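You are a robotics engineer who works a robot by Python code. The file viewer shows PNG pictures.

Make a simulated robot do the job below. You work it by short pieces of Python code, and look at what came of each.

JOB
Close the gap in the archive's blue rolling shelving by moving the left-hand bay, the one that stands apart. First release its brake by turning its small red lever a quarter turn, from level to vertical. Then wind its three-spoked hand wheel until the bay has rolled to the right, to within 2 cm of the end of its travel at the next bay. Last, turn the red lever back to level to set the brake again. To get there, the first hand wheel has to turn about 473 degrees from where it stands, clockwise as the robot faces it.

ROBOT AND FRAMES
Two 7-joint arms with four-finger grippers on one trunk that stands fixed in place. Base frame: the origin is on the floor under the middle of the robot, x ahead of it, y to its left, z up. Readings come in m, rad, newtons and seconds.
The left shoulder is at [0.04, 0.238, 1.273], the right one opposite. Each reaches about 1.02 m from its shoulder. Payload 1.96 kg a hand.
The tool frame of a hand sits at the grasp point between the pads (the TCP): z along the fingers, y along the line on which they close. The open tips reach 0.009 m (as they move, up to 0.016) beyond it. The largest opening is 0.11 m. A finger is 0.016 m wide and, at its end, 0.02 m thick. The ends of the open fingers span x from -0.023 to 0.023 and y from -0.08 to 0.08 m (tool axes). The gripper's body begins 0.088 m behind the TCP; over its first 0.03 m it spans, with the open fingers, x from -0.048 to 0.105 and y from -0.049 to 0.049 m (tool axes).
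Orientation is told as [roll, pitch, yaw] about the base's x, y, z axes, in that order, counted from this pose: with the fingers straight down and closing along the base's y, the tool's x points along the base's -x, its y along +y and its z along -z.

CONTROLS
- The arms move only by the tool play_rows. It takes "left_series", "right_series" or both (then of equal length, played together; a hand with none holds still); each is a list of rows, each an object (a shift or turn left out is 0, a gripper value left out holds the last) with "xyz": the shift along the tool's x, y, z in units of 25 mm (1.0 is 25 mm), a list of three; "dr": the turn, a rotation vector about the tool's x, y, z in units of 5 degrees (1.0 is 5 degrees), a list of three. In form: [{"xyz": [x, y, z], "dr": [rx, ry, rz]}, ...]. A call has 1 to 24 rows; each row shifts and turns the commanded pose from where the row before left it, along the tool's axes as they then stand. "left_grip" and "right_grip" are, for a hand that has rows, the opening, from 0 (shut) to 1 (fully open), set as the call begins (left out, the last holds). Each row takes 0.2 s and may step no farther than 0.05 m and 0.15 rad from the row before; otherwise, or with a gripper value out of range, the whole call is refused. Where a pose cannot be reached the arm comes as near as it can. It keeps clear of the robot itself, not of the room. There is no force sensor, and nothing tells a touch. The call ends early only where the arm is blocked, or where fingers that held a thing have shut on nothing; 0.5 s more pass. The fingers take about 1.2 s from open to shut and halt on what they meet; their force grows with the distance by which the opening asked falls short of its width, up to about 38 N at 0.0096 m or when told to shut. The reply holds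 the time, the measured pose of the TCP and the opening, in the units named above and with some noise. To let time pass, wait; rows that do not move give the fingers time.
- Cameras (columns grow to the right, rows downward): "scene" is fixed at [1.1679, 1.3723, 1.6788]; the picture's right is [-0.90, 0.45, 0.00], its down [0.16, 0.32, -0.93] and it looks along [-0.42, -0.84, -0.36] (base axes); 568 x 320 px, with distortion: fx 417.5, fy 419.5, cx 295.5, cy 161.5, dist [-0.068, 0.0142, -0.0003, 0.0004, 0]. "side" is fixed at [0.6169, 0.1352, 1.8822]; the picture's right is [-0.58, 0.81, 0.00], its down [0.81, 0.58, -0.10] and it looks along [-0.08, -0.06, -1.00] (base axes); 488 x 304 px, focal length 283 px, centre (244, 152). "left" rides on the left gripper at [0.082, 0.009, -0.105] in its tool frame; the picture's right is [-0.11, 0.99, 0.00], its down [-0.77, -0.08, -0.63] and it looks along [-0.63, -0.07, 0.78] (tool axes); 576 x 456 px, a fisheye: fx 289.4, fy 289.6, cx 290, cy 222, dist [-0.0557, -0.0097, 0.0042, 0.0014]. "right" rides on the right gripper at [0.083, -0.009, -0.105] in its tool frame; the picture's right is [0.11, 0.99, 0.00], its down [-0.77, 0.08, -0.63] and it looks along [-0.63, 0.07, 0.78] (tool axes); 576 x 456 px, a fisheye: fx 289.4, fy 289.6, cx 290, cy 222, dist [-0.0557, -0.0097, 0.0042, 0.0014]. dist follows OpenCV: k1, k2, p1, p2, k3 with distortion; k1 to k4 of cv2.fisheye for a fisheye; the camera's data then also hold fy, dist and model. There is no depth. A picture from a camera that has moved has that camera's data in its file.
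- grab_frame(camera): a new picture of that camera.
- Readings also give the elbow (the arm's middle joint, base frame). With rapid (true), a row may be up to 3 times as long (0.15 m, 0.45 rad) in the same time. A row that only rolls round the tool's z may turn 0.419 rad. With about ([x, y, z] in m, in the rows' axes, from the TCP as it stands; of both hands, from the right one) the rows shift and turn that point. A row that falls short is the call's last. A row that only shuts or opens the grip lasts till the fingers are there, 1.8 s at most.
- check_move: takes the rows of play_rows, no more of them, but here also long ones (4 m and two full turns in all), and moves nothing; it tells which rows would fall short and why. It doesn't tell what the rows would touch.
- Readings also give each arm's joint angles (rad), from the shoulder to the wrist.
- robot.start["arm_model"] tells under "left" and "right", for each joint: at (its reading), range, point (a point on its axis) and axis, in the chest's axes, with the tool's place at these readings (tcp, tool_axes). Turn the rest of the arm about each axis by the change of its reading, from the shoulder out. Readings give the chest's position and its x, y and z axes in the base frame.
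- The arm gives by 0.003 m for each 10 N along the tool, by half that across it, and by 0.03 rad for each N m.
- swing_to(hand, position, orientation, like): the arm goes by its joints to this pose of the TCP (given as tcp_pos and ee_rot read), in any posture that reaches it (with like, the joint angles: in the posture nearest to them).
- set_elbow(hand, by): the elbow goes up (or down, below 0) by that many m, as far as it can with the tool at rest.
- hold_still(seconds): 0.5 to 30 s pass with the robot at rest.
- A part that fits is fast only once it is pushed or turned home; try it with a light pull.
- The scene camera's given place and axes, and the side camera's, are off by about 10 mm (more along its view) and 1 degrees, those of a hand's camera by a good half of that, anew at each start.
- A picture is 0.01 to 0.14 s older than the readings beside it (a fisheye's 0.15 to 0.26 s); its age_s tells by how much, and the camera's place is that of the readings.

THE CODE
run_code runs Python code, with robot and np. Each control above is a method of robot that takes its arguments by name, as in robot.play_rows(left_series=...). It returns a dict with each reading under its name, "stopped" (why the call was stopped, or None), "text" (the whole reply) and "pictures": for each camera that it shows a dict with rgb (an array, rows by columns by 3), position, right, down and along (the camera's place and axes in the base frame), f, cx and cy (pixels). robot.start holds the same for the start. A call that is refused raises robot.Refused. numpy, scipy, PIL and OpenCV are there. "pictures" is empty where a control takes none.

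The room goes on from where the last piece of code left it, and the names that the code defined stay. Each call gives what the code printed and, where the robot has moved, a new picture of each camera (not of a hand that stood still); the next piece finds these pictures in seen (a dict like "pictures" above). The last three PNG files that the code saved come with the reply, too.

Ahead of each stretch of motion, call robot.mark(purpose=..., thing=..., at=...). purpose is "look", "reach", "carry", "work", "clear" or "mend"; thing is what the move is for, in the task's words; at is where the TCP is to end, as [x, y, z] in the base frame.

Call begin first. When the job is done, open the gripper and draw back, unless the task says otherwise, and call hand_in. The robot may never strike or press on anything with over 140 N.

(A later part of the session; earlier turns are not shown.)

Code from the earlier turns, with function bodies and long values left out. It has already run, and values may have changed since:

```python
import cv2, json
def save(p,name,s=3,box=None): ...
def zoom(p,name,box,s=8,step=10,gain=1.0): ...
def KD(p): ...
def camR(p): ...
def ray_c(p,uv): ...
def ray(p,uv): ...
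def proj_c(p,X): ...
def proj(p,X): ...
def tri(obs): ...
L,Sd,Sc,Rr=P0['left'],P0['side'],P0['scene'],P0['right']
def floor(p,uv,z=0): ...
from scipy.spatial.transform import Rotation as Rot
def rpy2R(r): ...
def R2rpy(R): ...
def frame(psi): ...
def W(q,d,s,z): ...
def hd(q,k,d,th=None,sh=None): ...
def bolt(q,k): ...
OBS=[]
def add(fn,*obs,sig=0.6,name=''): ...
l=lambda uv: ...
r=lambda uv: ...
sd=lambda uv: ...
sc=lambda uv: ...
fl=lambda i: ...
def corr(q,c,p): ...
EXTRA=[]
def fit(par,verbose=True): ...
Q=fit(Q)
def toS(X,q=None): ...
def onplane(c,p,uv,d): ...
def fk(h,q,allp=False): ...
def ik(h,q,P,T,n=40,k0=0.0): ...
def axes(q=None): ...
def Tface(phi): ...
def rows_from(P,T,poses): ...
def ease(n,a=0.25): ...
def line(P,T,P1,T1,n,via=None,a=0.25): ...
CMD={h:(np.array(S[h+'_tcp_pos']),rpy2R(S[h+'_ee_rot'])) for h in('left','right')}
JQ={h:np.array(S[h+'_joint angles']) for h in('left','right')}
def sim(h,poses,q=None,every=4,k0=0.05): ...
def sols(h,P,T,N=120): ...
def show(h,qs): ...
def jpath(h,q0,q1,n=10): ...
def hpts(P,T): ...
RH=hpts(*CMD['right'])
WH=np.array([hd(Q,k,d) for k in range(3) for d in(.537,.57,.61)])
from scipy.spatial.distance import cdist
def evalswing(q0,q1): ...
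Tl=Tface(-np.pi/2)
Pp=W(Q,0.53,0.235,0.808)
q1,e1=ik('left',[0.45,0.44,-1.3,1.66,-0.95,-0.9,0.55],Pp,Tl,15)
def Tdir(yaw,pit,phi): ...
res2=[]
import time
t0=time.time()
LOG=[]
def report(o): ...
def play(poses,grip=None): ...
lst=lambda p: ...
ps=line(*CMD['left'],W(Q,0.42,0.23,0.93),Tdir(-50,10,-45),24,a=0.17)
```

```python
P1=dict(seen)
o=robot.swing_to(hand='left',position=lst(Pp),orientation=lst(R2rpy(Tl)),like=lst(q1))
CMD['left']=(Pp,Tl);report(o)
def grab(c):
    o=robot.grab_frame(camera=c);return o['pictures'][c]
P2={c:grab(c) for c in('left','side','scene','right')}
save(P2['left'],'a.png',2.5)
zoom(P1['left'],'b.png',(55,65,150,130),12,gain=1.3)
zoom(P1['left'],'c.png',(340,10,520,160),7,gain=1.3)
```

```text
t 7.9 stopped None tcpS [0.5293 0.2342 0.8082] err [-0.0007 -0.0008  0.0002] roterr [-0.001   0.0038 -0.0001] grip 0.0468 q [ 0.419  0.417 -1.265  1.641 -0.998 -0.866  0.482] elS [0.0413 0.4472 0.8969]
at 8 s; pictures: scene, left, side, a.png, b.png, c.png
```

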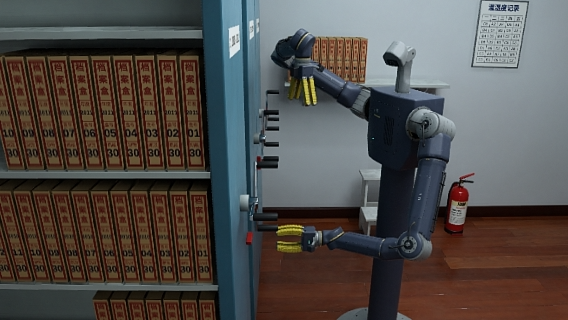

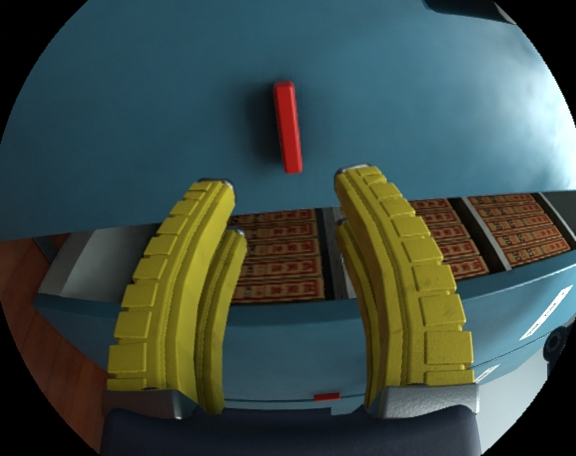

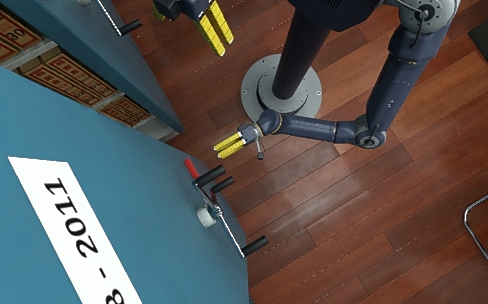

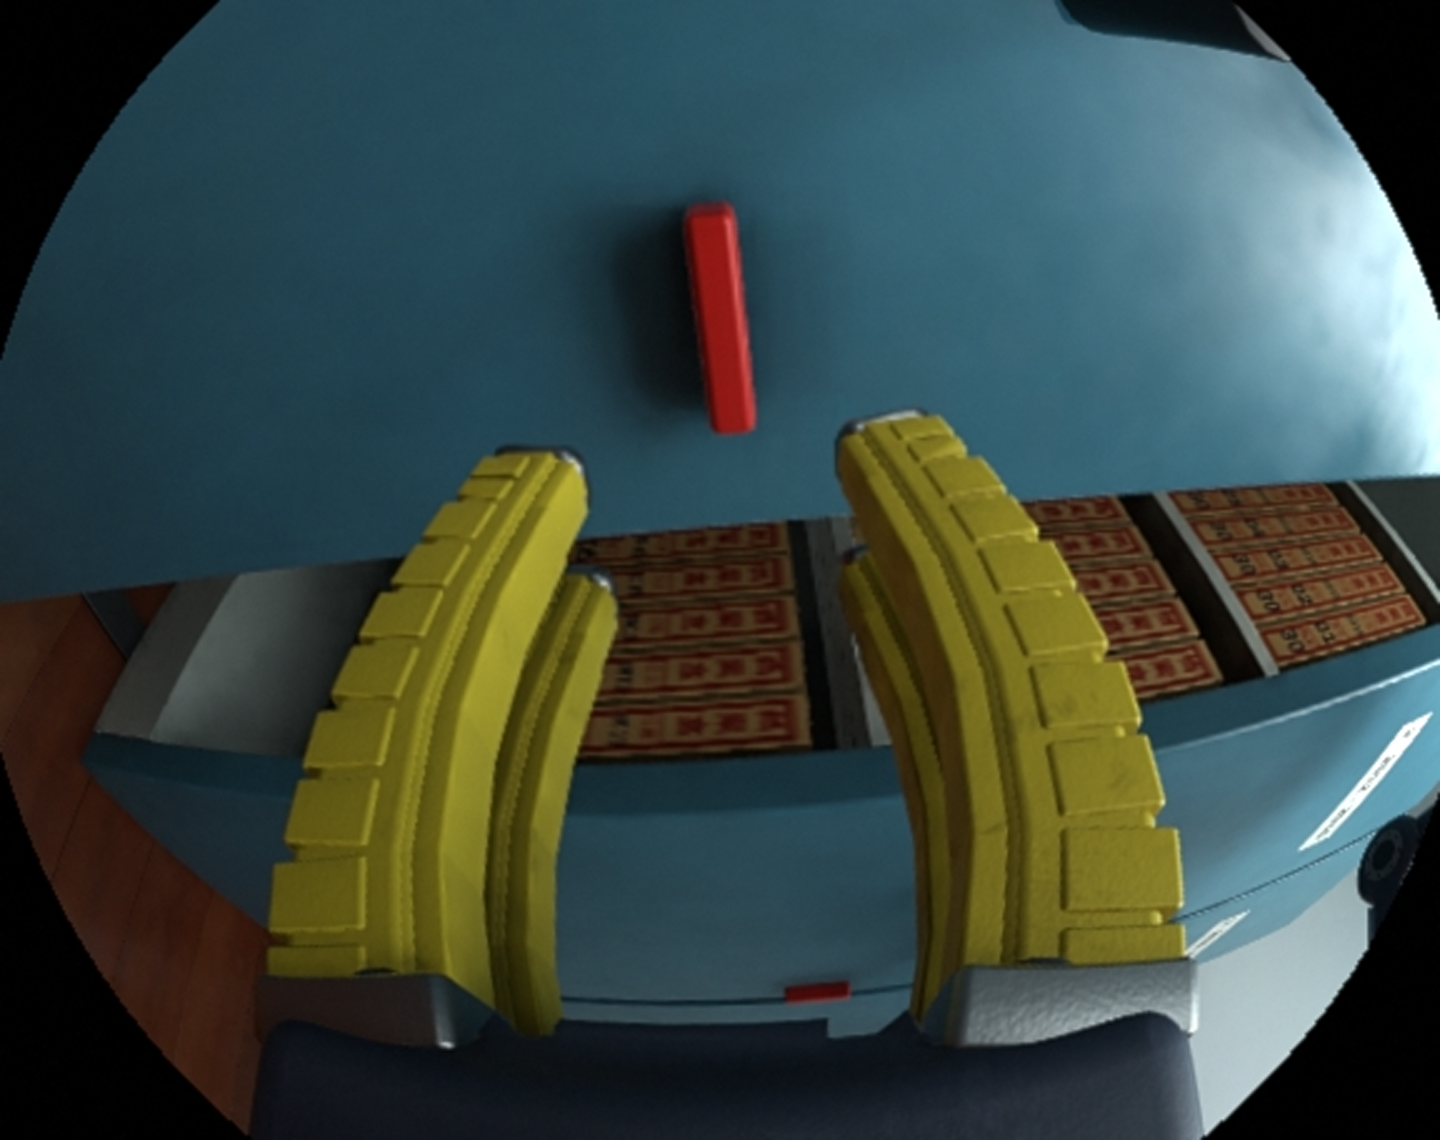

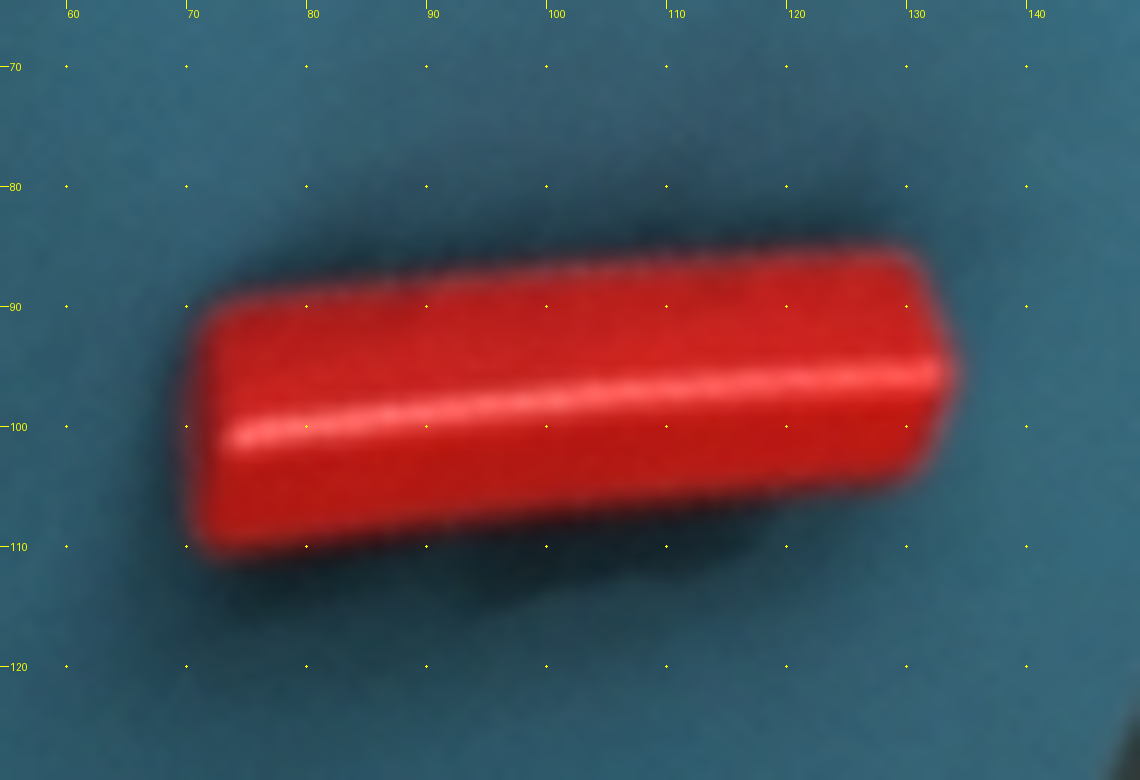

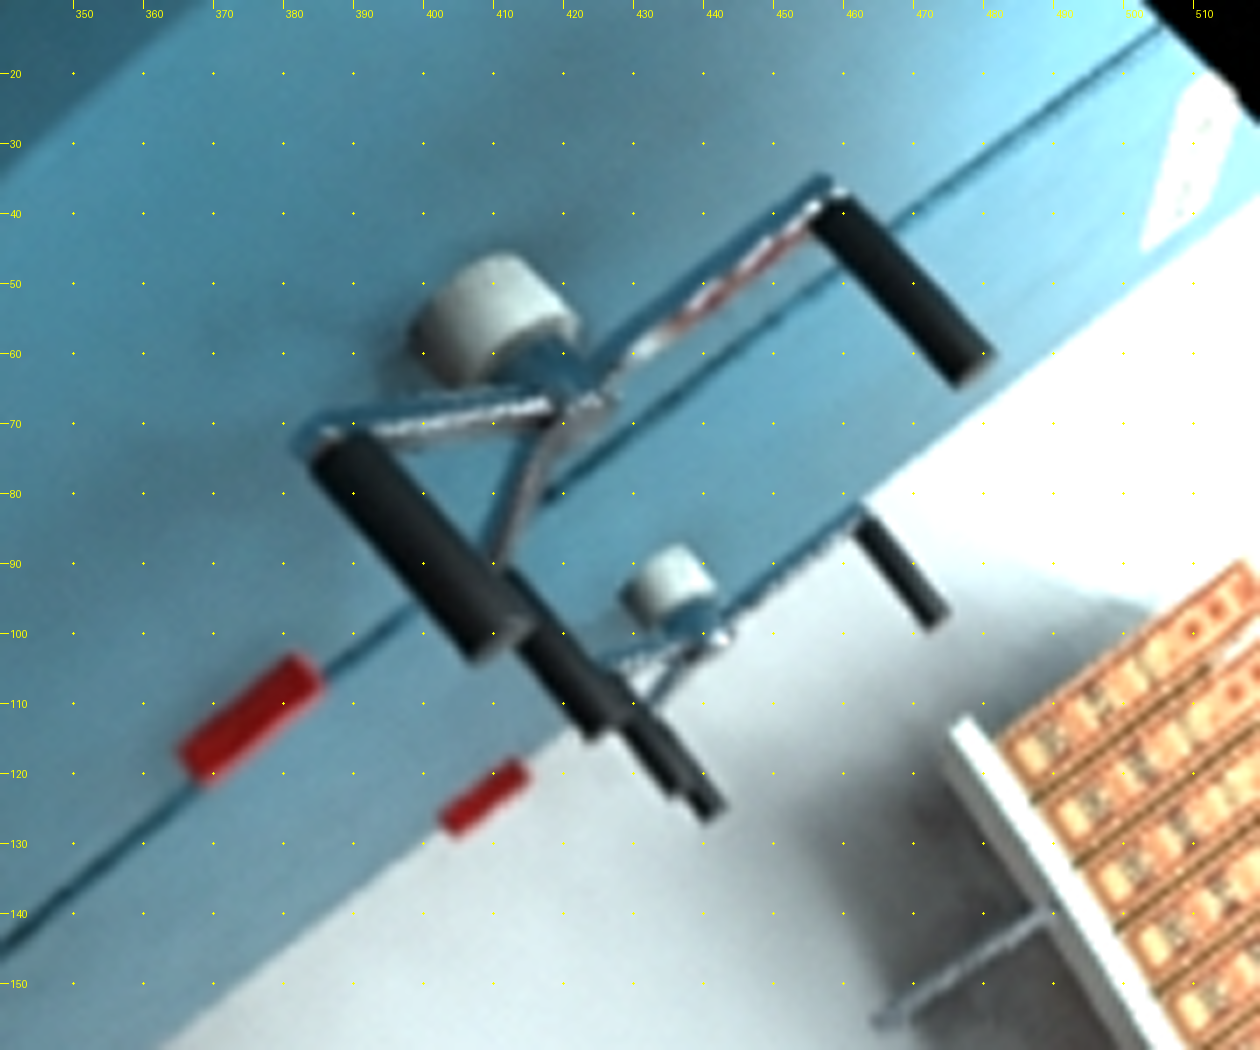

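```python
from scipy.spatial import ConvexHull
def redsupport(p,box,nd=16):
    im=np.asarray(p['rgb']).astype(np.float32)[box[1]:box[3],box[0]:box[2]]
    s=8;im=cv2.resize(im,None,fx=s,fy=s,interpolation=cv2.INTER_CUBIC)
    sc_=im[...,0]-0.5*(im[...,1]+im[...,2])
    m=sc_>0.5*sc_.max(); hi=np.median(sc_[m])
    ring=(cv2.dilate(m.astype(np.uint8),np.ones((49,49)))>0)&~(cv2.dilate(m.astype(np.uint8),np.ones((33,33)))>0)
    m=sc_>(hi+np.median(sc_[ring]))/2
    n,lab,st,ce=cv2.connectedComponentsWithStats(m.astype(np.uint8));k=1+np.argmax(st[1:,4])
    ys,xs=np.nonzero(lab==k);pts=np.stack([(xs+.5)/s-.5+box[0],(ys+.5)/s-.5+box[1]],1)
    return pts[ConvexHull(pts).vertices],pts.mean(0)
views=[('left',L,(203,178,248,210)),('right',Rr,(272,148,320,190)),('left',P1['left'],(60,75,145,120)),('left',P2['left'],(262,70,312,182)),('scene',Sc,(240,226,256,250))]
HUL=[(c,p)+redsupport(p,b) for c,p,b in views]
for h in HUL: print(h[3])
v2=[('left',L,(10,126,40,154)),('left',P1['left'],(358,96,392,128)),('left',P2['left'],(305,386,346,407))]
H2=[(c,p)+redsupport(p,b) for c,p,b in v2]
for h in H2: print(h[3])
H3=('left',P1['left'])+redsupport(P1['left'],(396,112,421,135));print(H3[3])
l1=lambda uv:('left',P1['left'],uv);l2=lambda uv:('left',P2['left'],uv)
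add(lambda q:hd(q,0,q['dt'],q['th2'],q['s2h']),l1((479,62.5)),sc((278.5,112)),name='t20')
add(lambda q:hd(q,2,q['dt'],q['th2'],q['s2h']),l1((411.5,101.2)),sc((278.3,143.8)),name='t22')
add(lambda q:hd(q,0,q['db'],q['th2'],q['s2h']),l1((458,39.3)),name='b20',sig=1)
add(lambda q:hd(q,2,q['db'],q['th2'],q['s2h']),l1((387.5,73.3)),r((96.5,82)),name='b22',sig=1)
add(lambda q:hd(q,0,q['dt'],q['th2'],q['s3h']),l1((473.7,98.3)),sc((278.7,91.7)),name='t30')
add(lambda q:W(q,q['dl2'],q['s2h']+q['sl2'],q['zl2']),*[(h[0],h[1],h[3]) for h in H2],sc((258.2,162.3)),name='lev2')
add(lambda q:W(q,q['dl2'],q['s3h']+q['sl2'],q['zl2']),l1(H3[3]),name='lev3')
add(lambda q:W(q,q['df'],q['s2'],q['zb']),l2((32,304)),name='c2',sig=1.5)
def boxpts(q,c,half,ang=0):
    F=frame(q['psi']);out=[]
    b=0.002
    for sx in(-1,1):
     for sy in np.linspace(-1,1,2):
      for sz in(-1,1):
       for k in range(3):
        h=np.array(half)-b;h[k]+=b;v=h*[sx,sy,sz]
        out.append(F@(np.array(c)+[v[0],v[1]*np.cos(ang)-v[2]*np.sin(ang),v[1]*np.sin(ang)+v[2]*np.cos(ang)]))
    return np.array(out)
def dirs_for(h):
    u,s_,vt=np.linalg.svd(h-h.mean(0));r_=cv2.minAreaRect(h.astype(np.float32));a=np.radians(r_[2])+np.arange(8)*np.pi/4
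    return np.stack([np.cos(a),np.sin(a)],1)
def silres(q,HH,B):
    out=[]
    for c,p,h,_ in HH:
        D=dirs_for(h);out+=list(((proj(corr(q,c,p),B)@D.T).max(0)-(h@D.T).max(0))/1.0)
    return out
EXTRA[:]=[lambda q:silres(q,HUL,boxpts(q,(q['dl'],q['sl'],q['zl']),(q['ha'],q['hb'],q['hc']))),
          lambda q:silres(q,H2,boxpts(q,(q['dl2'],q['s2h']+q['sl2'],q['zl2']),(q['ha2'],q['hb2'],q['hc2']),np.pi/2))]
Q.update(s3h=-0.95,dl2=0.656,sl2=-0.2,zl2=0.838,ha=.01,hb=.04,hc=.007,ha2=.01,hb2=.04,hc2=.007)
Q=fit(Q)
print('lever1 rel',Q['sl']-Q['sh'],Q['zl']-Q['zh'],'lever2 rel',Q['sl2'],Q['zl2']-Q['zh'])
zoom(P2['left'],'a.png',(240,70,340,190),8,gain=1.6)
zoom(P2['scene'],'b.png',(230,205,340,265),12,gain=1.6)
zoom(P2['side'],'c.png',(175,110,285,200),10,gain=1.3)
```

```text
[225.7336 194.594 ]
[296.4896 168.8575]
[101.2707  97.3245]
[288.4542 126.5907]
[249.1083 237.5079]
[ 23.8306 139.9329]
[375.4773 112.4152]
[326.7265 396.7848]
[408.8905 123.7927]
cost 78.39684745671447
{'psi': (-0.4117, 0.0021), 'df': (0.6743, 0.0025), 'sh': (0.4024, 0.0015), 'zh': (1.0474, 0.0017), 'R': (0.1401, 0.0006), 'th': (0.6465, 0.004), 'dt': (0.5412, 0.0013), 'dh': (0.6113, 0.0017), 'db': (0.6185, 0.0015), 'dl': (0.6595, 0.0015), 'sl': (0.2314, 0.0013), 'zl': (0.8085, 0.0017), 'sr': (0.1334, 0.0028), 'sL': (0.6717, 0.0039), 'zb': (0.0208, 0.0082), 's2': (-0.1119, 0.0033), 'th2': (0.0031, 0.0101), 's2h': (-0.38, 0.0023), 'br': (0.2475, 0.0016), 'bz': (0.0383, 0.0089), 'ba': (0.0864, 0.0055), 'f1x': (0.3877, 0.0033), 'f1y': (-0.3299, 0.0029), 'f2x': (0.4436, 0.0032), 'f2y': (-0.203, 0.0028), 'f3x': (0.3124, 0.0033), 'f3y': (-0.1455, 0.0027), 'f4x': (0.3665, 0.0033), 'f4y': (-0.0156, 0.0029), 'left0': (0.0003, 0.0018), 'left1': (-0.0034, 0.0009), 'left2': (-0.0013, 0.0018), 'left3': (-0.0034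, 0.0015), 'left4': (0.0089, 0.0017), 'left5': (0.0006, 0.0016), 'right0': (0.0042, 0.0024), 'right1': (0.0058, 0.0017), 'right2': (0.0091, 0.0028), 'right3': (-0.0066, 0.0024), 'right4': (0.0111, 0.0028), 'right5': (-0.0071, 0.002), 'side0': (-0.0036, 0.0027), 'side1': (-0.001, 0.0024), 'side2': (0.0067, 0.0037), 'side3': (-0.0013, 0.0022), 'side4': (0.004, 0.0018), 'side5': (0.0002, 0.0029), 'scene0': (-0.006, 0.0051), 'scene1': (-0.0012, 0.0042), 'scene2': (-0.0069, 0.0078), 'scene3': (0.0154, 0.0023), 'scene4': (-0.0128, 0.0026), 'scene5': (-0.0129, 0.0047), 's3h': (-0.9395, 0.0123), 'dl2': (0.6597, 0.002), 'sl2': (-0.1952, 0.0041), 'zl2': (0.8391, 0.0022), 'ha': (0.0109, 0.0009), 'hb': (0.0387, 0.0006), 'hc': (0.0074, 0.0005), 'ha2': (0.0096, 0.0017), 'hb2': (0.0385, 0.0014), 'hc2': (0.0104, 0.0044)}
b0 right [ 0.3627 -1.5594]
hub right [1.2769 0.9476]
t22 scene [ 0.0322 14.1275]
lever1 rel -0.17099632158420924 -0.23891570647451854 lever2 rel -0.1951980218396265 -0.20833786111336838
at 8 s; pictures: a.png, b.png, c.png
```

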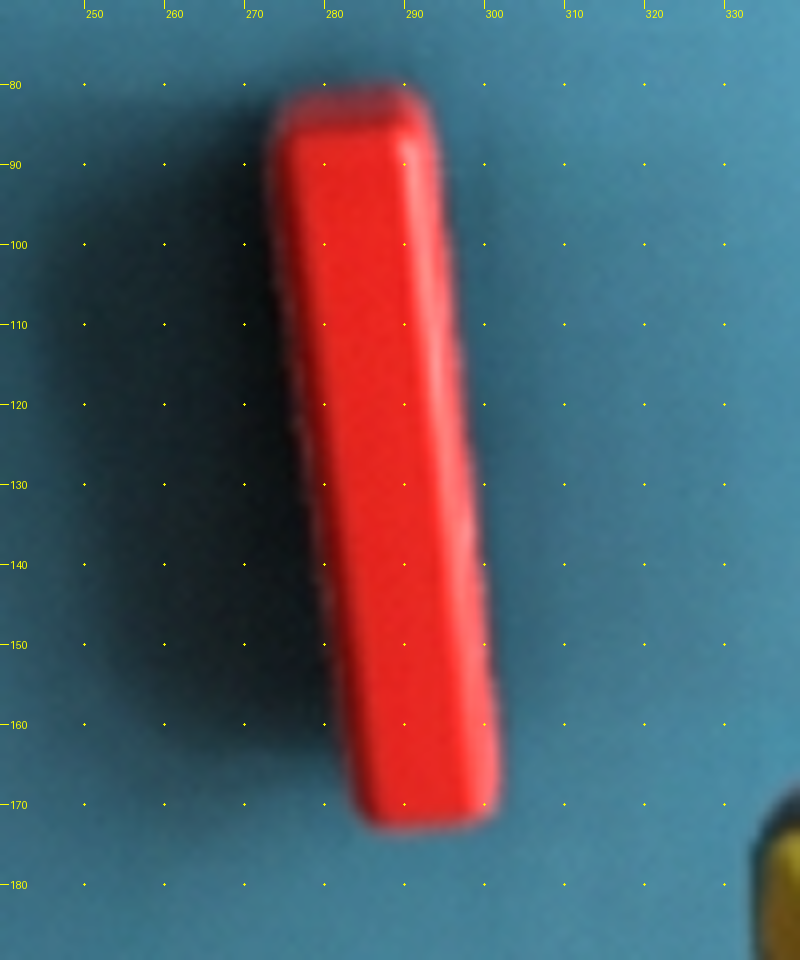

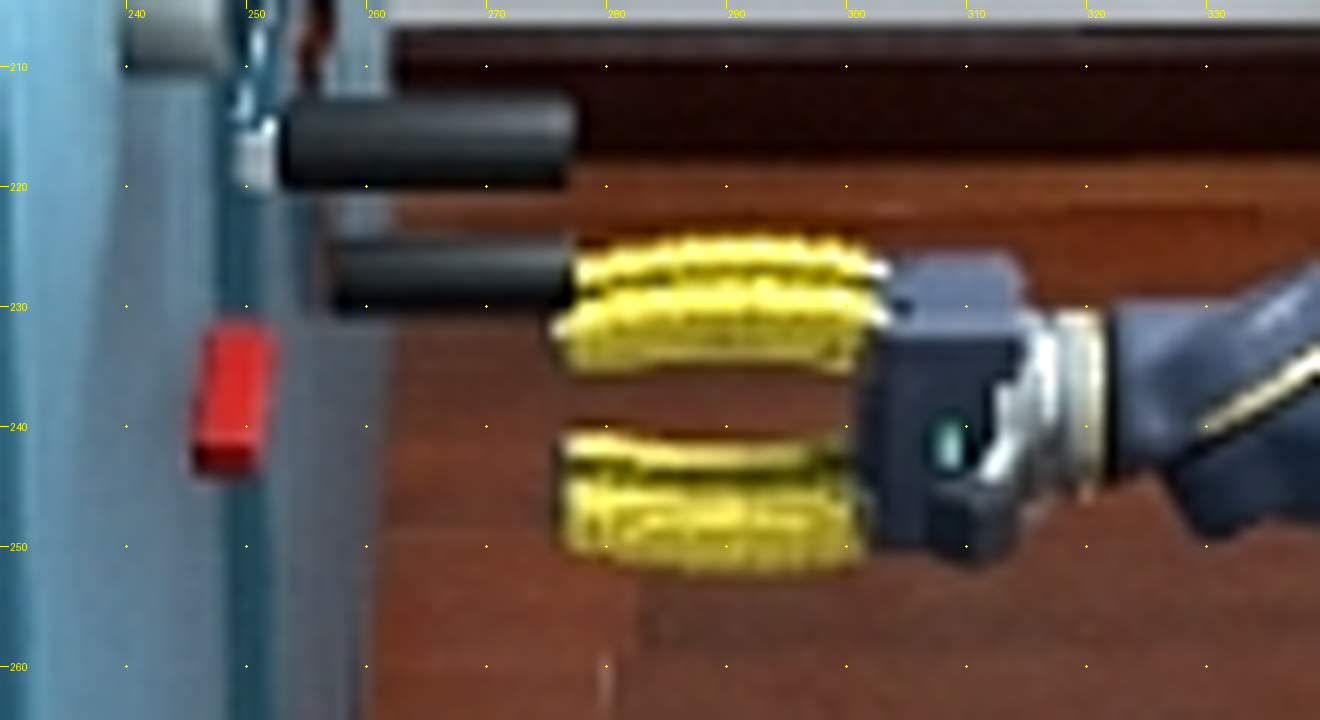

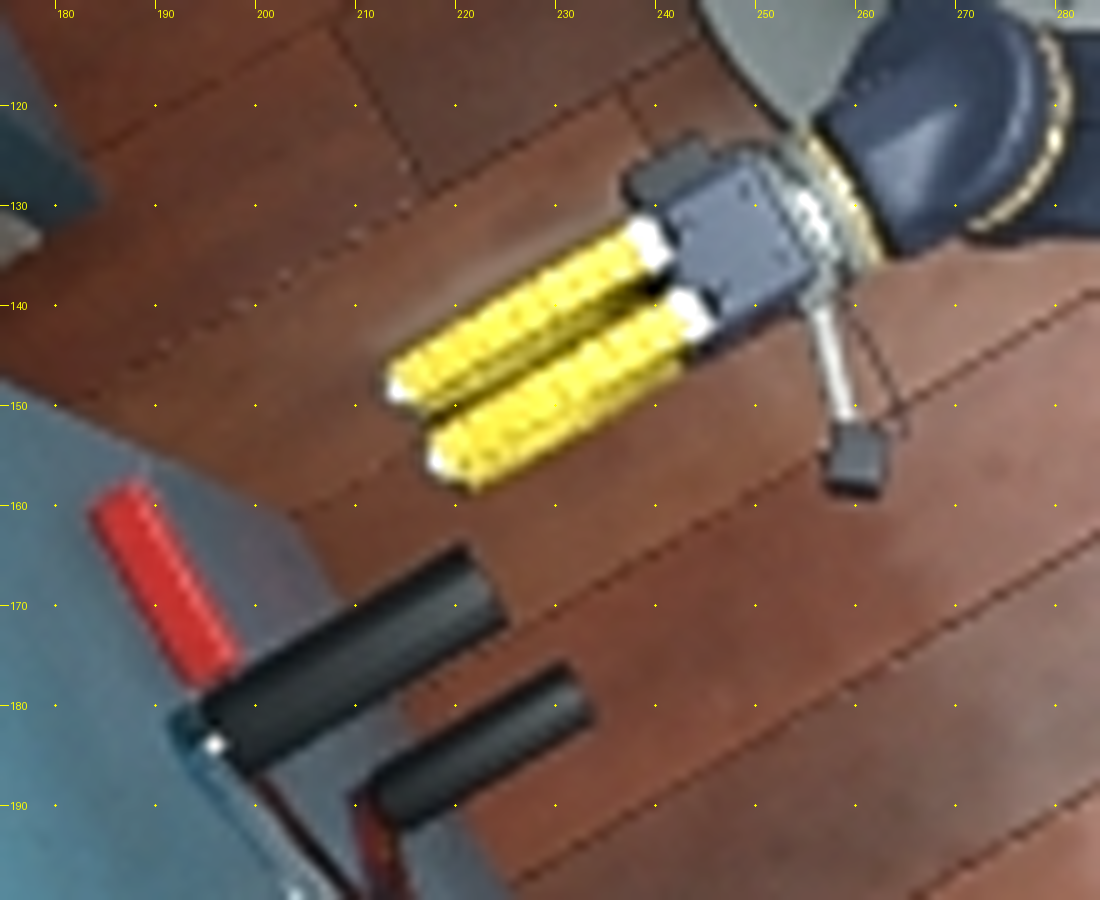

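```python
OBS[:]=[o for o in OBS if not(o[5]=='t22' and o[1]=='scene')]
add(lambda q:hd(q,2,q['dt'],q['th2'],q['s2h']),sc((278.2,158)),name='t22')
add(lambda q:hd(q,1,q['dt'],q['th2'],q['s2h']),sc((278.3,143.8)),name='t21')
Q=fit(Q,False)
print({k:round(Q[k],4) for k in('psi','df','dl','sl','zl','sh','zh','sl2','zl2','s2h','s3h','sr','sL','s2')})
Q1=dict(Q)
sp,zp,rl=Q['sl']-0.029,Q['zl'],0.036
dL=Q['df']-0.0195
def levpose(a,sp_=None,d=None):
    sp_=sp if sp_ is None else sp_
    return W(Q,dL if d is None else d,sp_+rl*np.cos(a),zp+rl*np.sin(a)),Tface(-np.pi/2+a)
robot.mark(purpose='reach',thing='red brake lever of the left-hand bay',at=lst(levpose(0)[0]))
o=play(line(*CMD['left'],*levpose(0),8,a=0.35))
P3=dict(o['pictures'])
o=play([CMD['left']],0.112)
P4={c:grab(c) for c in('left','side','scene','right')}
zoom(P3['left'],'a.png',(200,110,380,290),5,gain=1.5)
zoom(P4['left'],'b.png',(200,110,380,290),5,gain=1.5)
zoom(P4['scene'],'c.png',(225,205,320,265),12,gain=1.6)
```

```text
{'psi': -0.4114, 'df': 0.6743, 'dl': 0.6595, 'sl': 0.2312, 'zl': 0.8085, 'sh': 0.4022, 'zh': 1.0475, 'sl2': -0.1954, 'zl2': 0.8392, 's2h': -0.38, 's3h': -0.9428, 'sr': 0.1333, 'sL': 0.6715, 's2': -0.112}
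t 9.9 stopped None tcpS [0.6536 0.239  0.8091] err [-0.0013  0.0008  0.0006] roterr [-0.002  -0.0002 -0.0008] grip 0.0468 q [ 0.59   0.239 -1.248  1.285 -1.068 -0.733  0.604] elS [0.1421 0.4025 0.9143]
t 10.8 stopped stopped in row 1 (left hand): the held thing left the tool; the commanded pose is now the measured one tcpS [0.6562 0.2382 0.8109] err [ 0.0014 -0.      0.0024] roterr [-0.002  -0.0022 -0.0008] grip 0.0153 q [ 0.592  0.236 -1.248  1.283 -1.07  -0.731  0.606] elS [0.1434 0.4067 0.9174]
time_s: 10.8
left_tcp_pos: [0.6967, -0.0441, 0.8109]
left_ee_rot: [1.573, -0.002, -1.983]
left_grip_width: 0.0153
left_joint angles: [0.592, 0.236, -1.248, 1.283, -1.07, -0.731, 0.606]
left_elbow: [0.2941, 0.3154, 0.9174]
right_tcp_pos: [0.429, -0.123, 1.3427]
right_ee_rot: [0.0, 0.0, 0.063]
right_grip_width: 0.11
right_joint angles: [2.155, 0.579, -1.48, 1.948, -1.717, 2.178, -2.519]
right_elbow: [0.3587, -0.4512, 1.4893]
left joints allow a turn about the tool's z of: [4.538, -2.618]
chest position: [0.0006, 0.0005, 1.2734]
chest axes: [[1.0, -0.0001, 0.0001], [0.0001, 1.0, 0.0], [-0.0001, 0.0, 1.0]]
stopped in row 1 (left hand): the held thing left the tool; the commanded pose is now the measured one
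Traceback (most recent call last):
  File "code19", line 18, in <module>
    zoom(P3['left'],'a.png',(200,110,380,290),5,gain=1.5)
         ~~^^^^^^^^
KeyError: 'left'
at 11 s; pictures: scene, left, side
```

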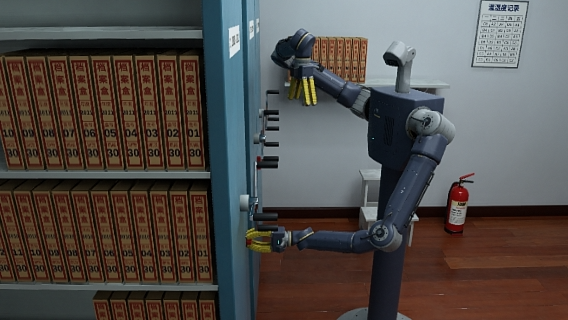

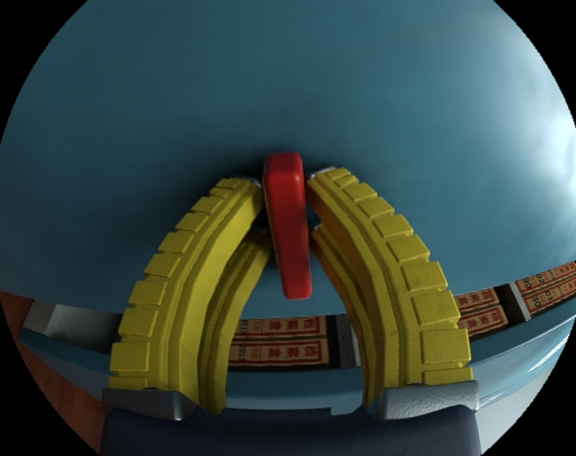

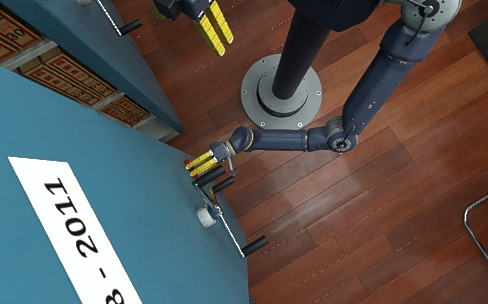

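```python
def measure(n=5):
    os_=[robot.grab_frame(camera='side') for i in range(n)]
    P=np.mean([o['left_tcp_pos'] for o in os_],0);T=Rot.from_matrix([rpy2R(o['left_ee_rot']) for o in os_]).mean().as_matrix()
    print('meas',toS(P),np.std([o['left_tcp_pos'] for o in os_],0),[o['left_grip_width'] for o in os_],os_[-1]['time_s'])
    return P,T
Pm,Tm=measure()
zoom(P4['left'],'b.png',(220,135,360,310),7,gain=1.8)
zoom(P4['scene'],'c.png',(225,205,320,265),12,gain=1.6)
zoom(P4['right'],'a.png',(265,100,400,220),9,gain=1.6)
```

```text
Traceback (most recent call last):
  File "code20", line 7, in <module>
    Pm,Tm=measure()
          ~~~~~~~^^
  File "code20", line 4, in measure
    P=np.mean([o['left_tcp_pos'] for o in os_],0);T=Rot.from_matrix([rpy2R(o['left_ee_rot']) for o in os_]).mean().as_matrix()
               ~^^^^^^^^^^^^^^^^
KeyError: 'left_tcp_pos'
at 11 s; pictures: none, as the robot has not moved
```

```python
zoom(P4['left'],'b.png',(220,135,360,310),7,gain=1.8)
zoom(P4['scene'],'c.png',(225,205,320,265),12,gain=1.6)
zoom(P4['right'],'a.png',(265,100,400,220),9,gain=1.6)
print(toS(P4['left']['position']),toS(seen['left']['position']),toS(P2['left']['position']))
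h4=('left',P4['left'])+redsupport(P4['left'],(250,140,325,310))
print(silres(Q,[h4],boxpts(Q,(Q['dl'],Q['sl'],Q['zl']),(Q['ha'],Q['hb'],Q['hc']))),dirs_for(h4[2]))
```

```text
[0.5509 0.3205 0.8175] [0.5509 0.3205 0.8175] [0.4277 0.3146 0.8165]
[-5.665172937323064, -1.2444027145033445, 6.338582059029335, 8.370370950187862, 4.601158174410244, -0.7408066795143498, -4.588478711066898, -5.196995730793617] [[ 0.1326  0.9912]
 [-0.6071  0.7946]
 [-0.9912  0.1326]
 [-0.7946 -0.6071]
 [-0.1326 -0.9912]
 [ 0.6071 -0.7946]
 [ 0.9912 -0.1326]
 [ 0.7946  0.6071]]
at 11 s; pictures: b.png, c.png, a.png
```

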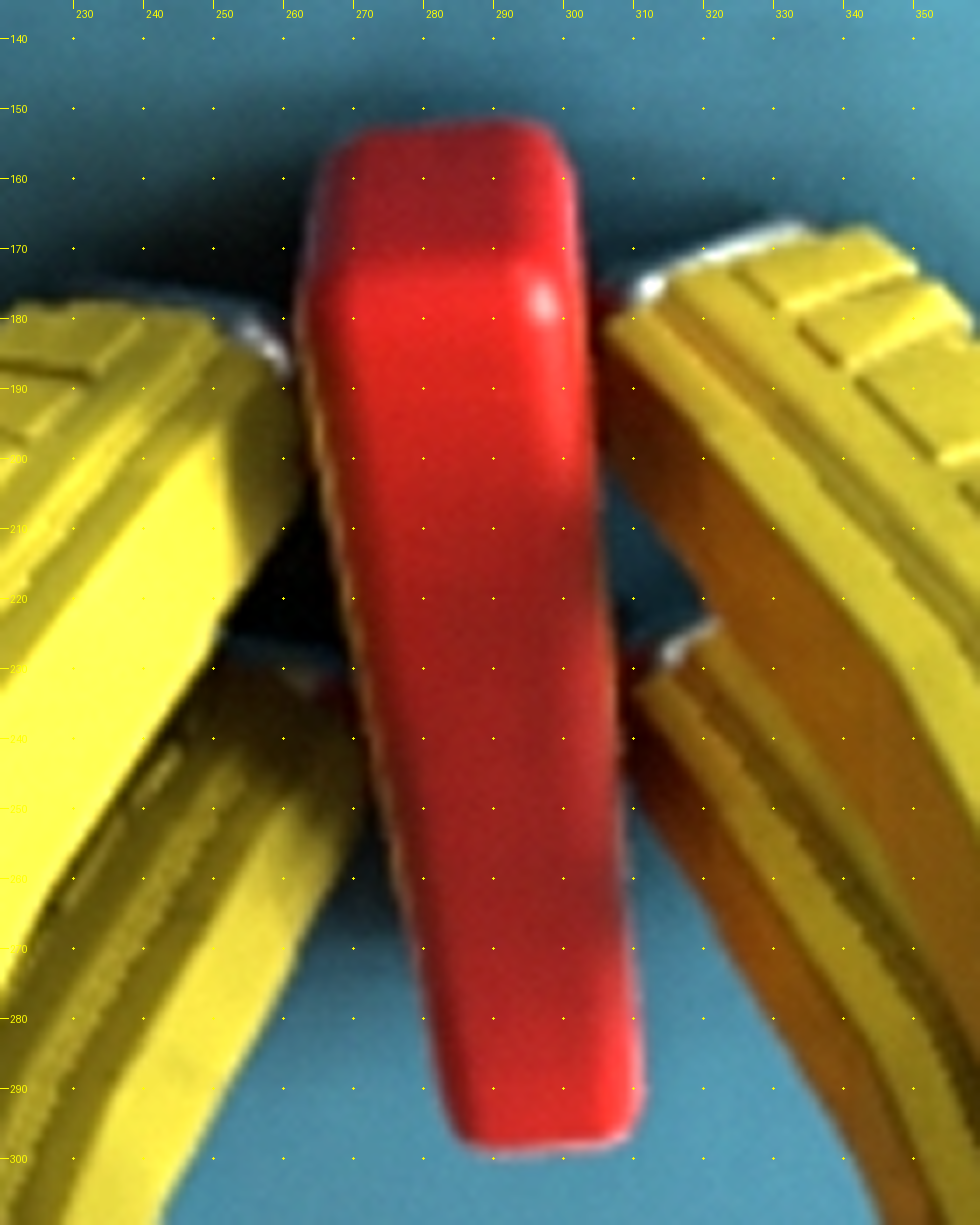

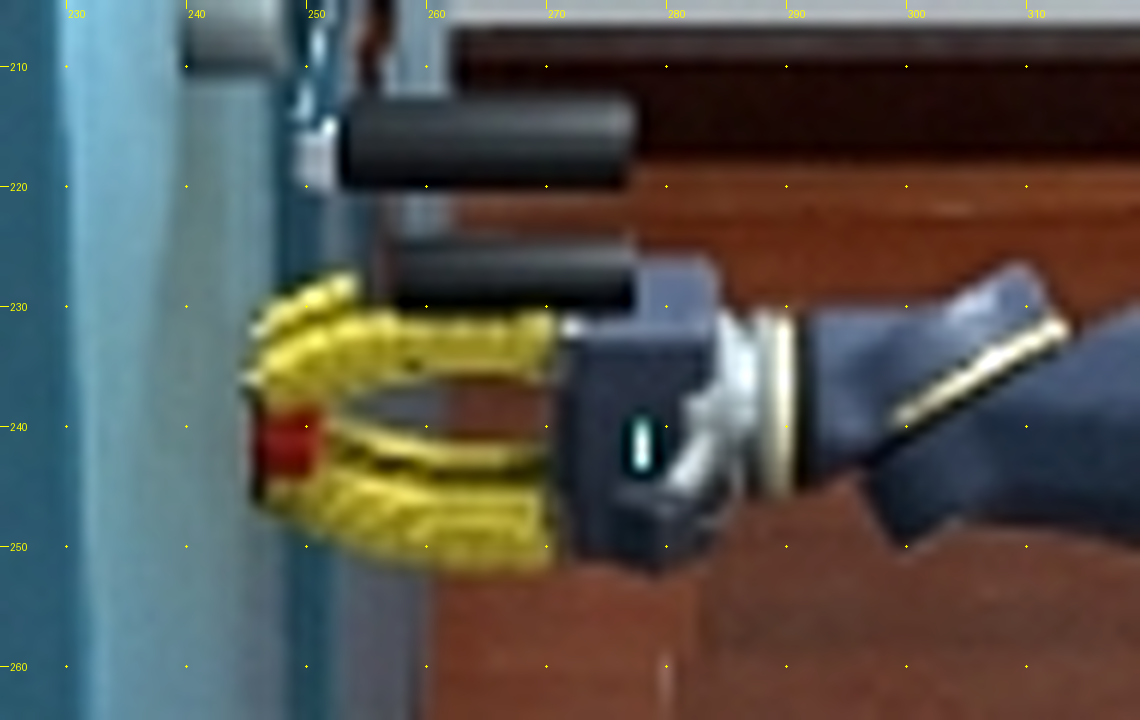

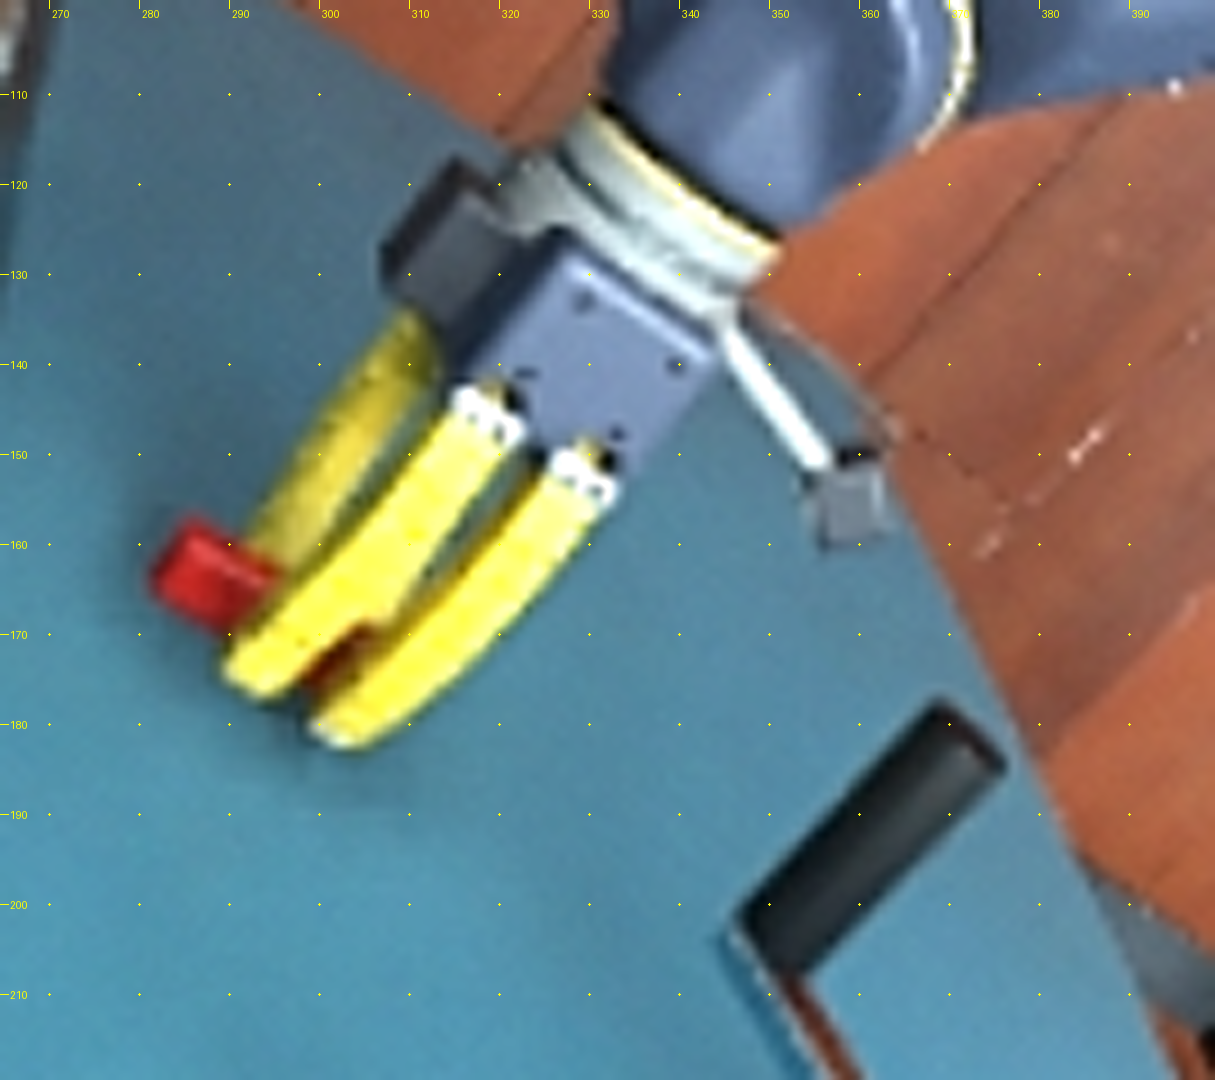

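```python
Pm=np.array(LOG[-1]['left_tcp_pos'])
CMD['left']=(0.5*(Pm+CMD['left'][0]),CMD['left'][1])
robot.mark(purpose='work',thing='red brake lever: turn from level to vertical',at=lst(levpose(np.pi/2)[0]))
o=play([levpose(np.radians(a)) for a in (4,10,16,22)])
P5={c:grab(c) for c in('left','side','scene','right')}
zoom(P5['left'],'b.png',(220,135,360,310),7,gain=1.8)
zoom(P5['right'],'a.png',(265,100,400,220),9,gain=1.6)
h5=('left',P5['left'])+redsupport(P5['left'],(250,140,325,310));print(h4[3],h5[3])
```

```text
t 12.1 stopped None tcpS [0.6554 0.2353 0.823 ] err [ 0.0006 -0.0003  0.001 ] roterr [-0.005  -0.0039  0.0016] grip 0.0158 q [ 0.634  0.255 -1.311  1.326 -0.97  -0.796  0.209] elS [0.1539 0.4162 0.9274]
[290.0286 221.6808] [281.8816 194.2344]
at 12 s; pictures: scene, left, side, b.png, a.png
```

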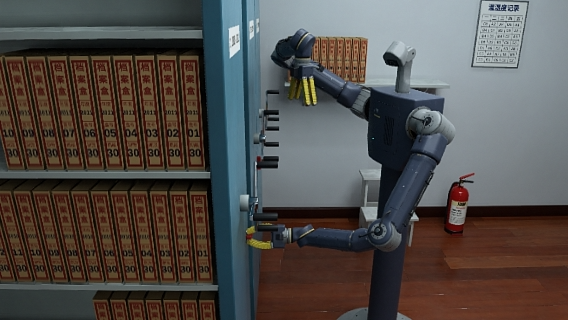

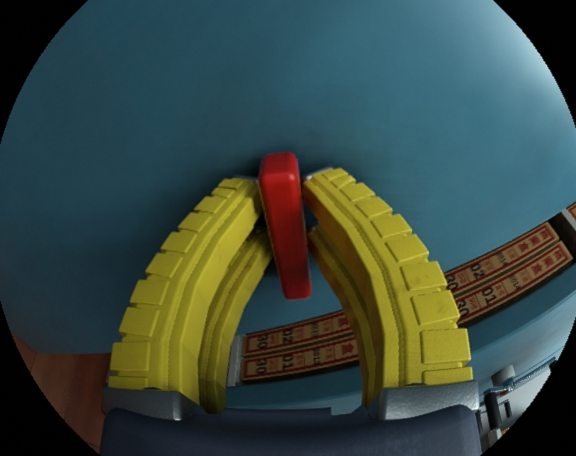

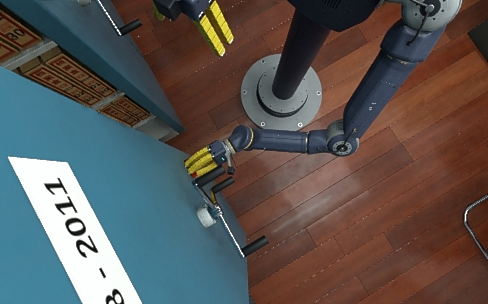

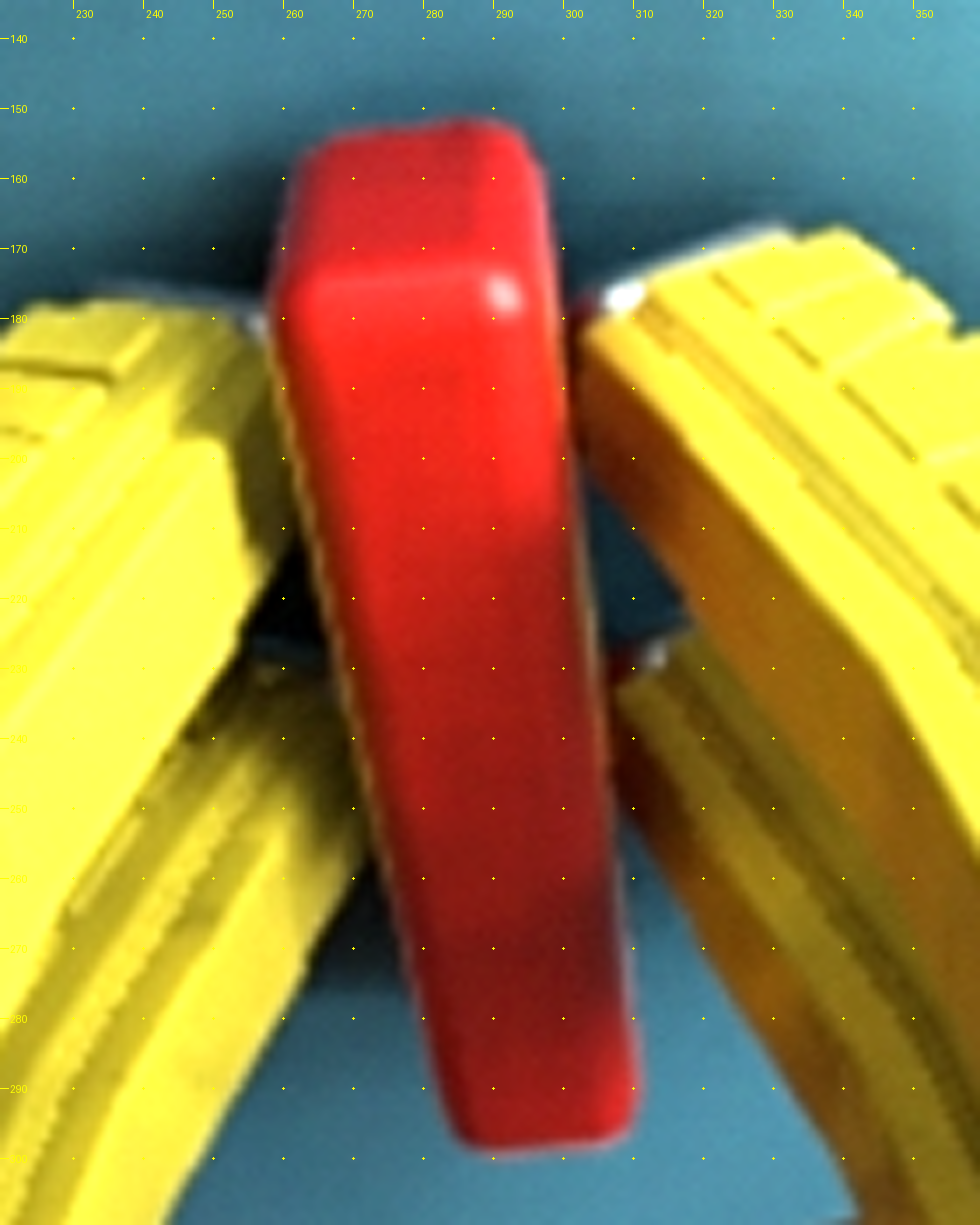

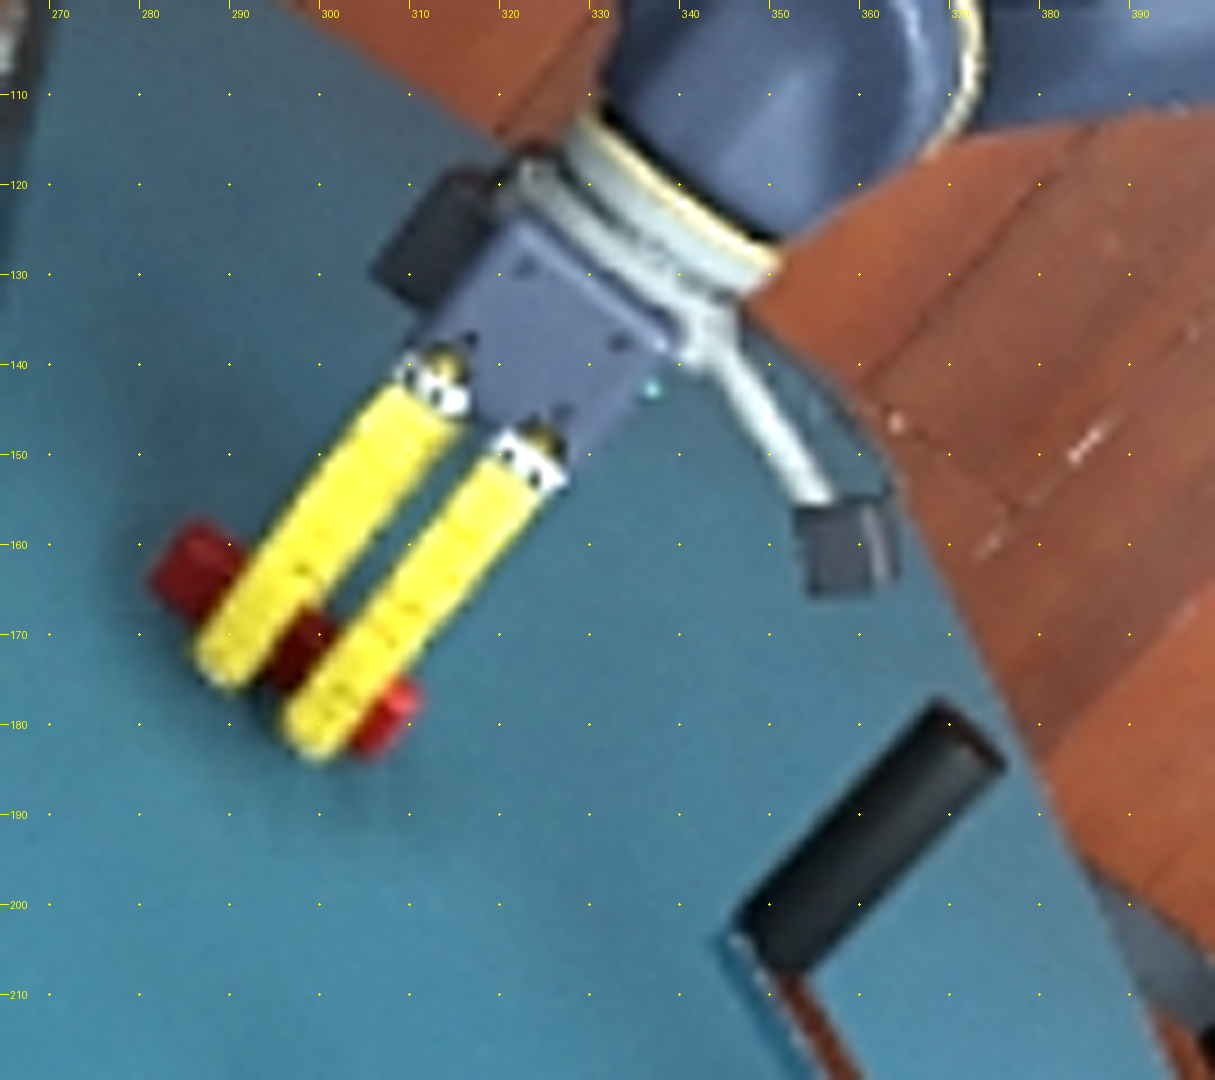

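```python
o=play([levpose(np.radians(22+69.5*s)) for s in ease(11,0.2)])
P6={c:grab(c) for c in('left','side','scene','right')}
zoom(P6['left'],'b.png',(220,135,360,310),7,gain=1.8)
zoom(P6['right'],'a.png',(245,100,400,220),8,gain=1.6)
```

```text
t 14.5 stopped None tcpS [0.6551 0.201  0.8462] err [ 0.0003 -0.0003  0.0017] roterr [-0.0067 -0.0074  0.0027] grip 0.0158 q [ 0.813  0.243 -1.613  1.393 -0.682 -1.077 -0.894] elS [0.1994 0.43   0.9727]
at 14 s; pictures: scene, left, side, b.png, a.png
```

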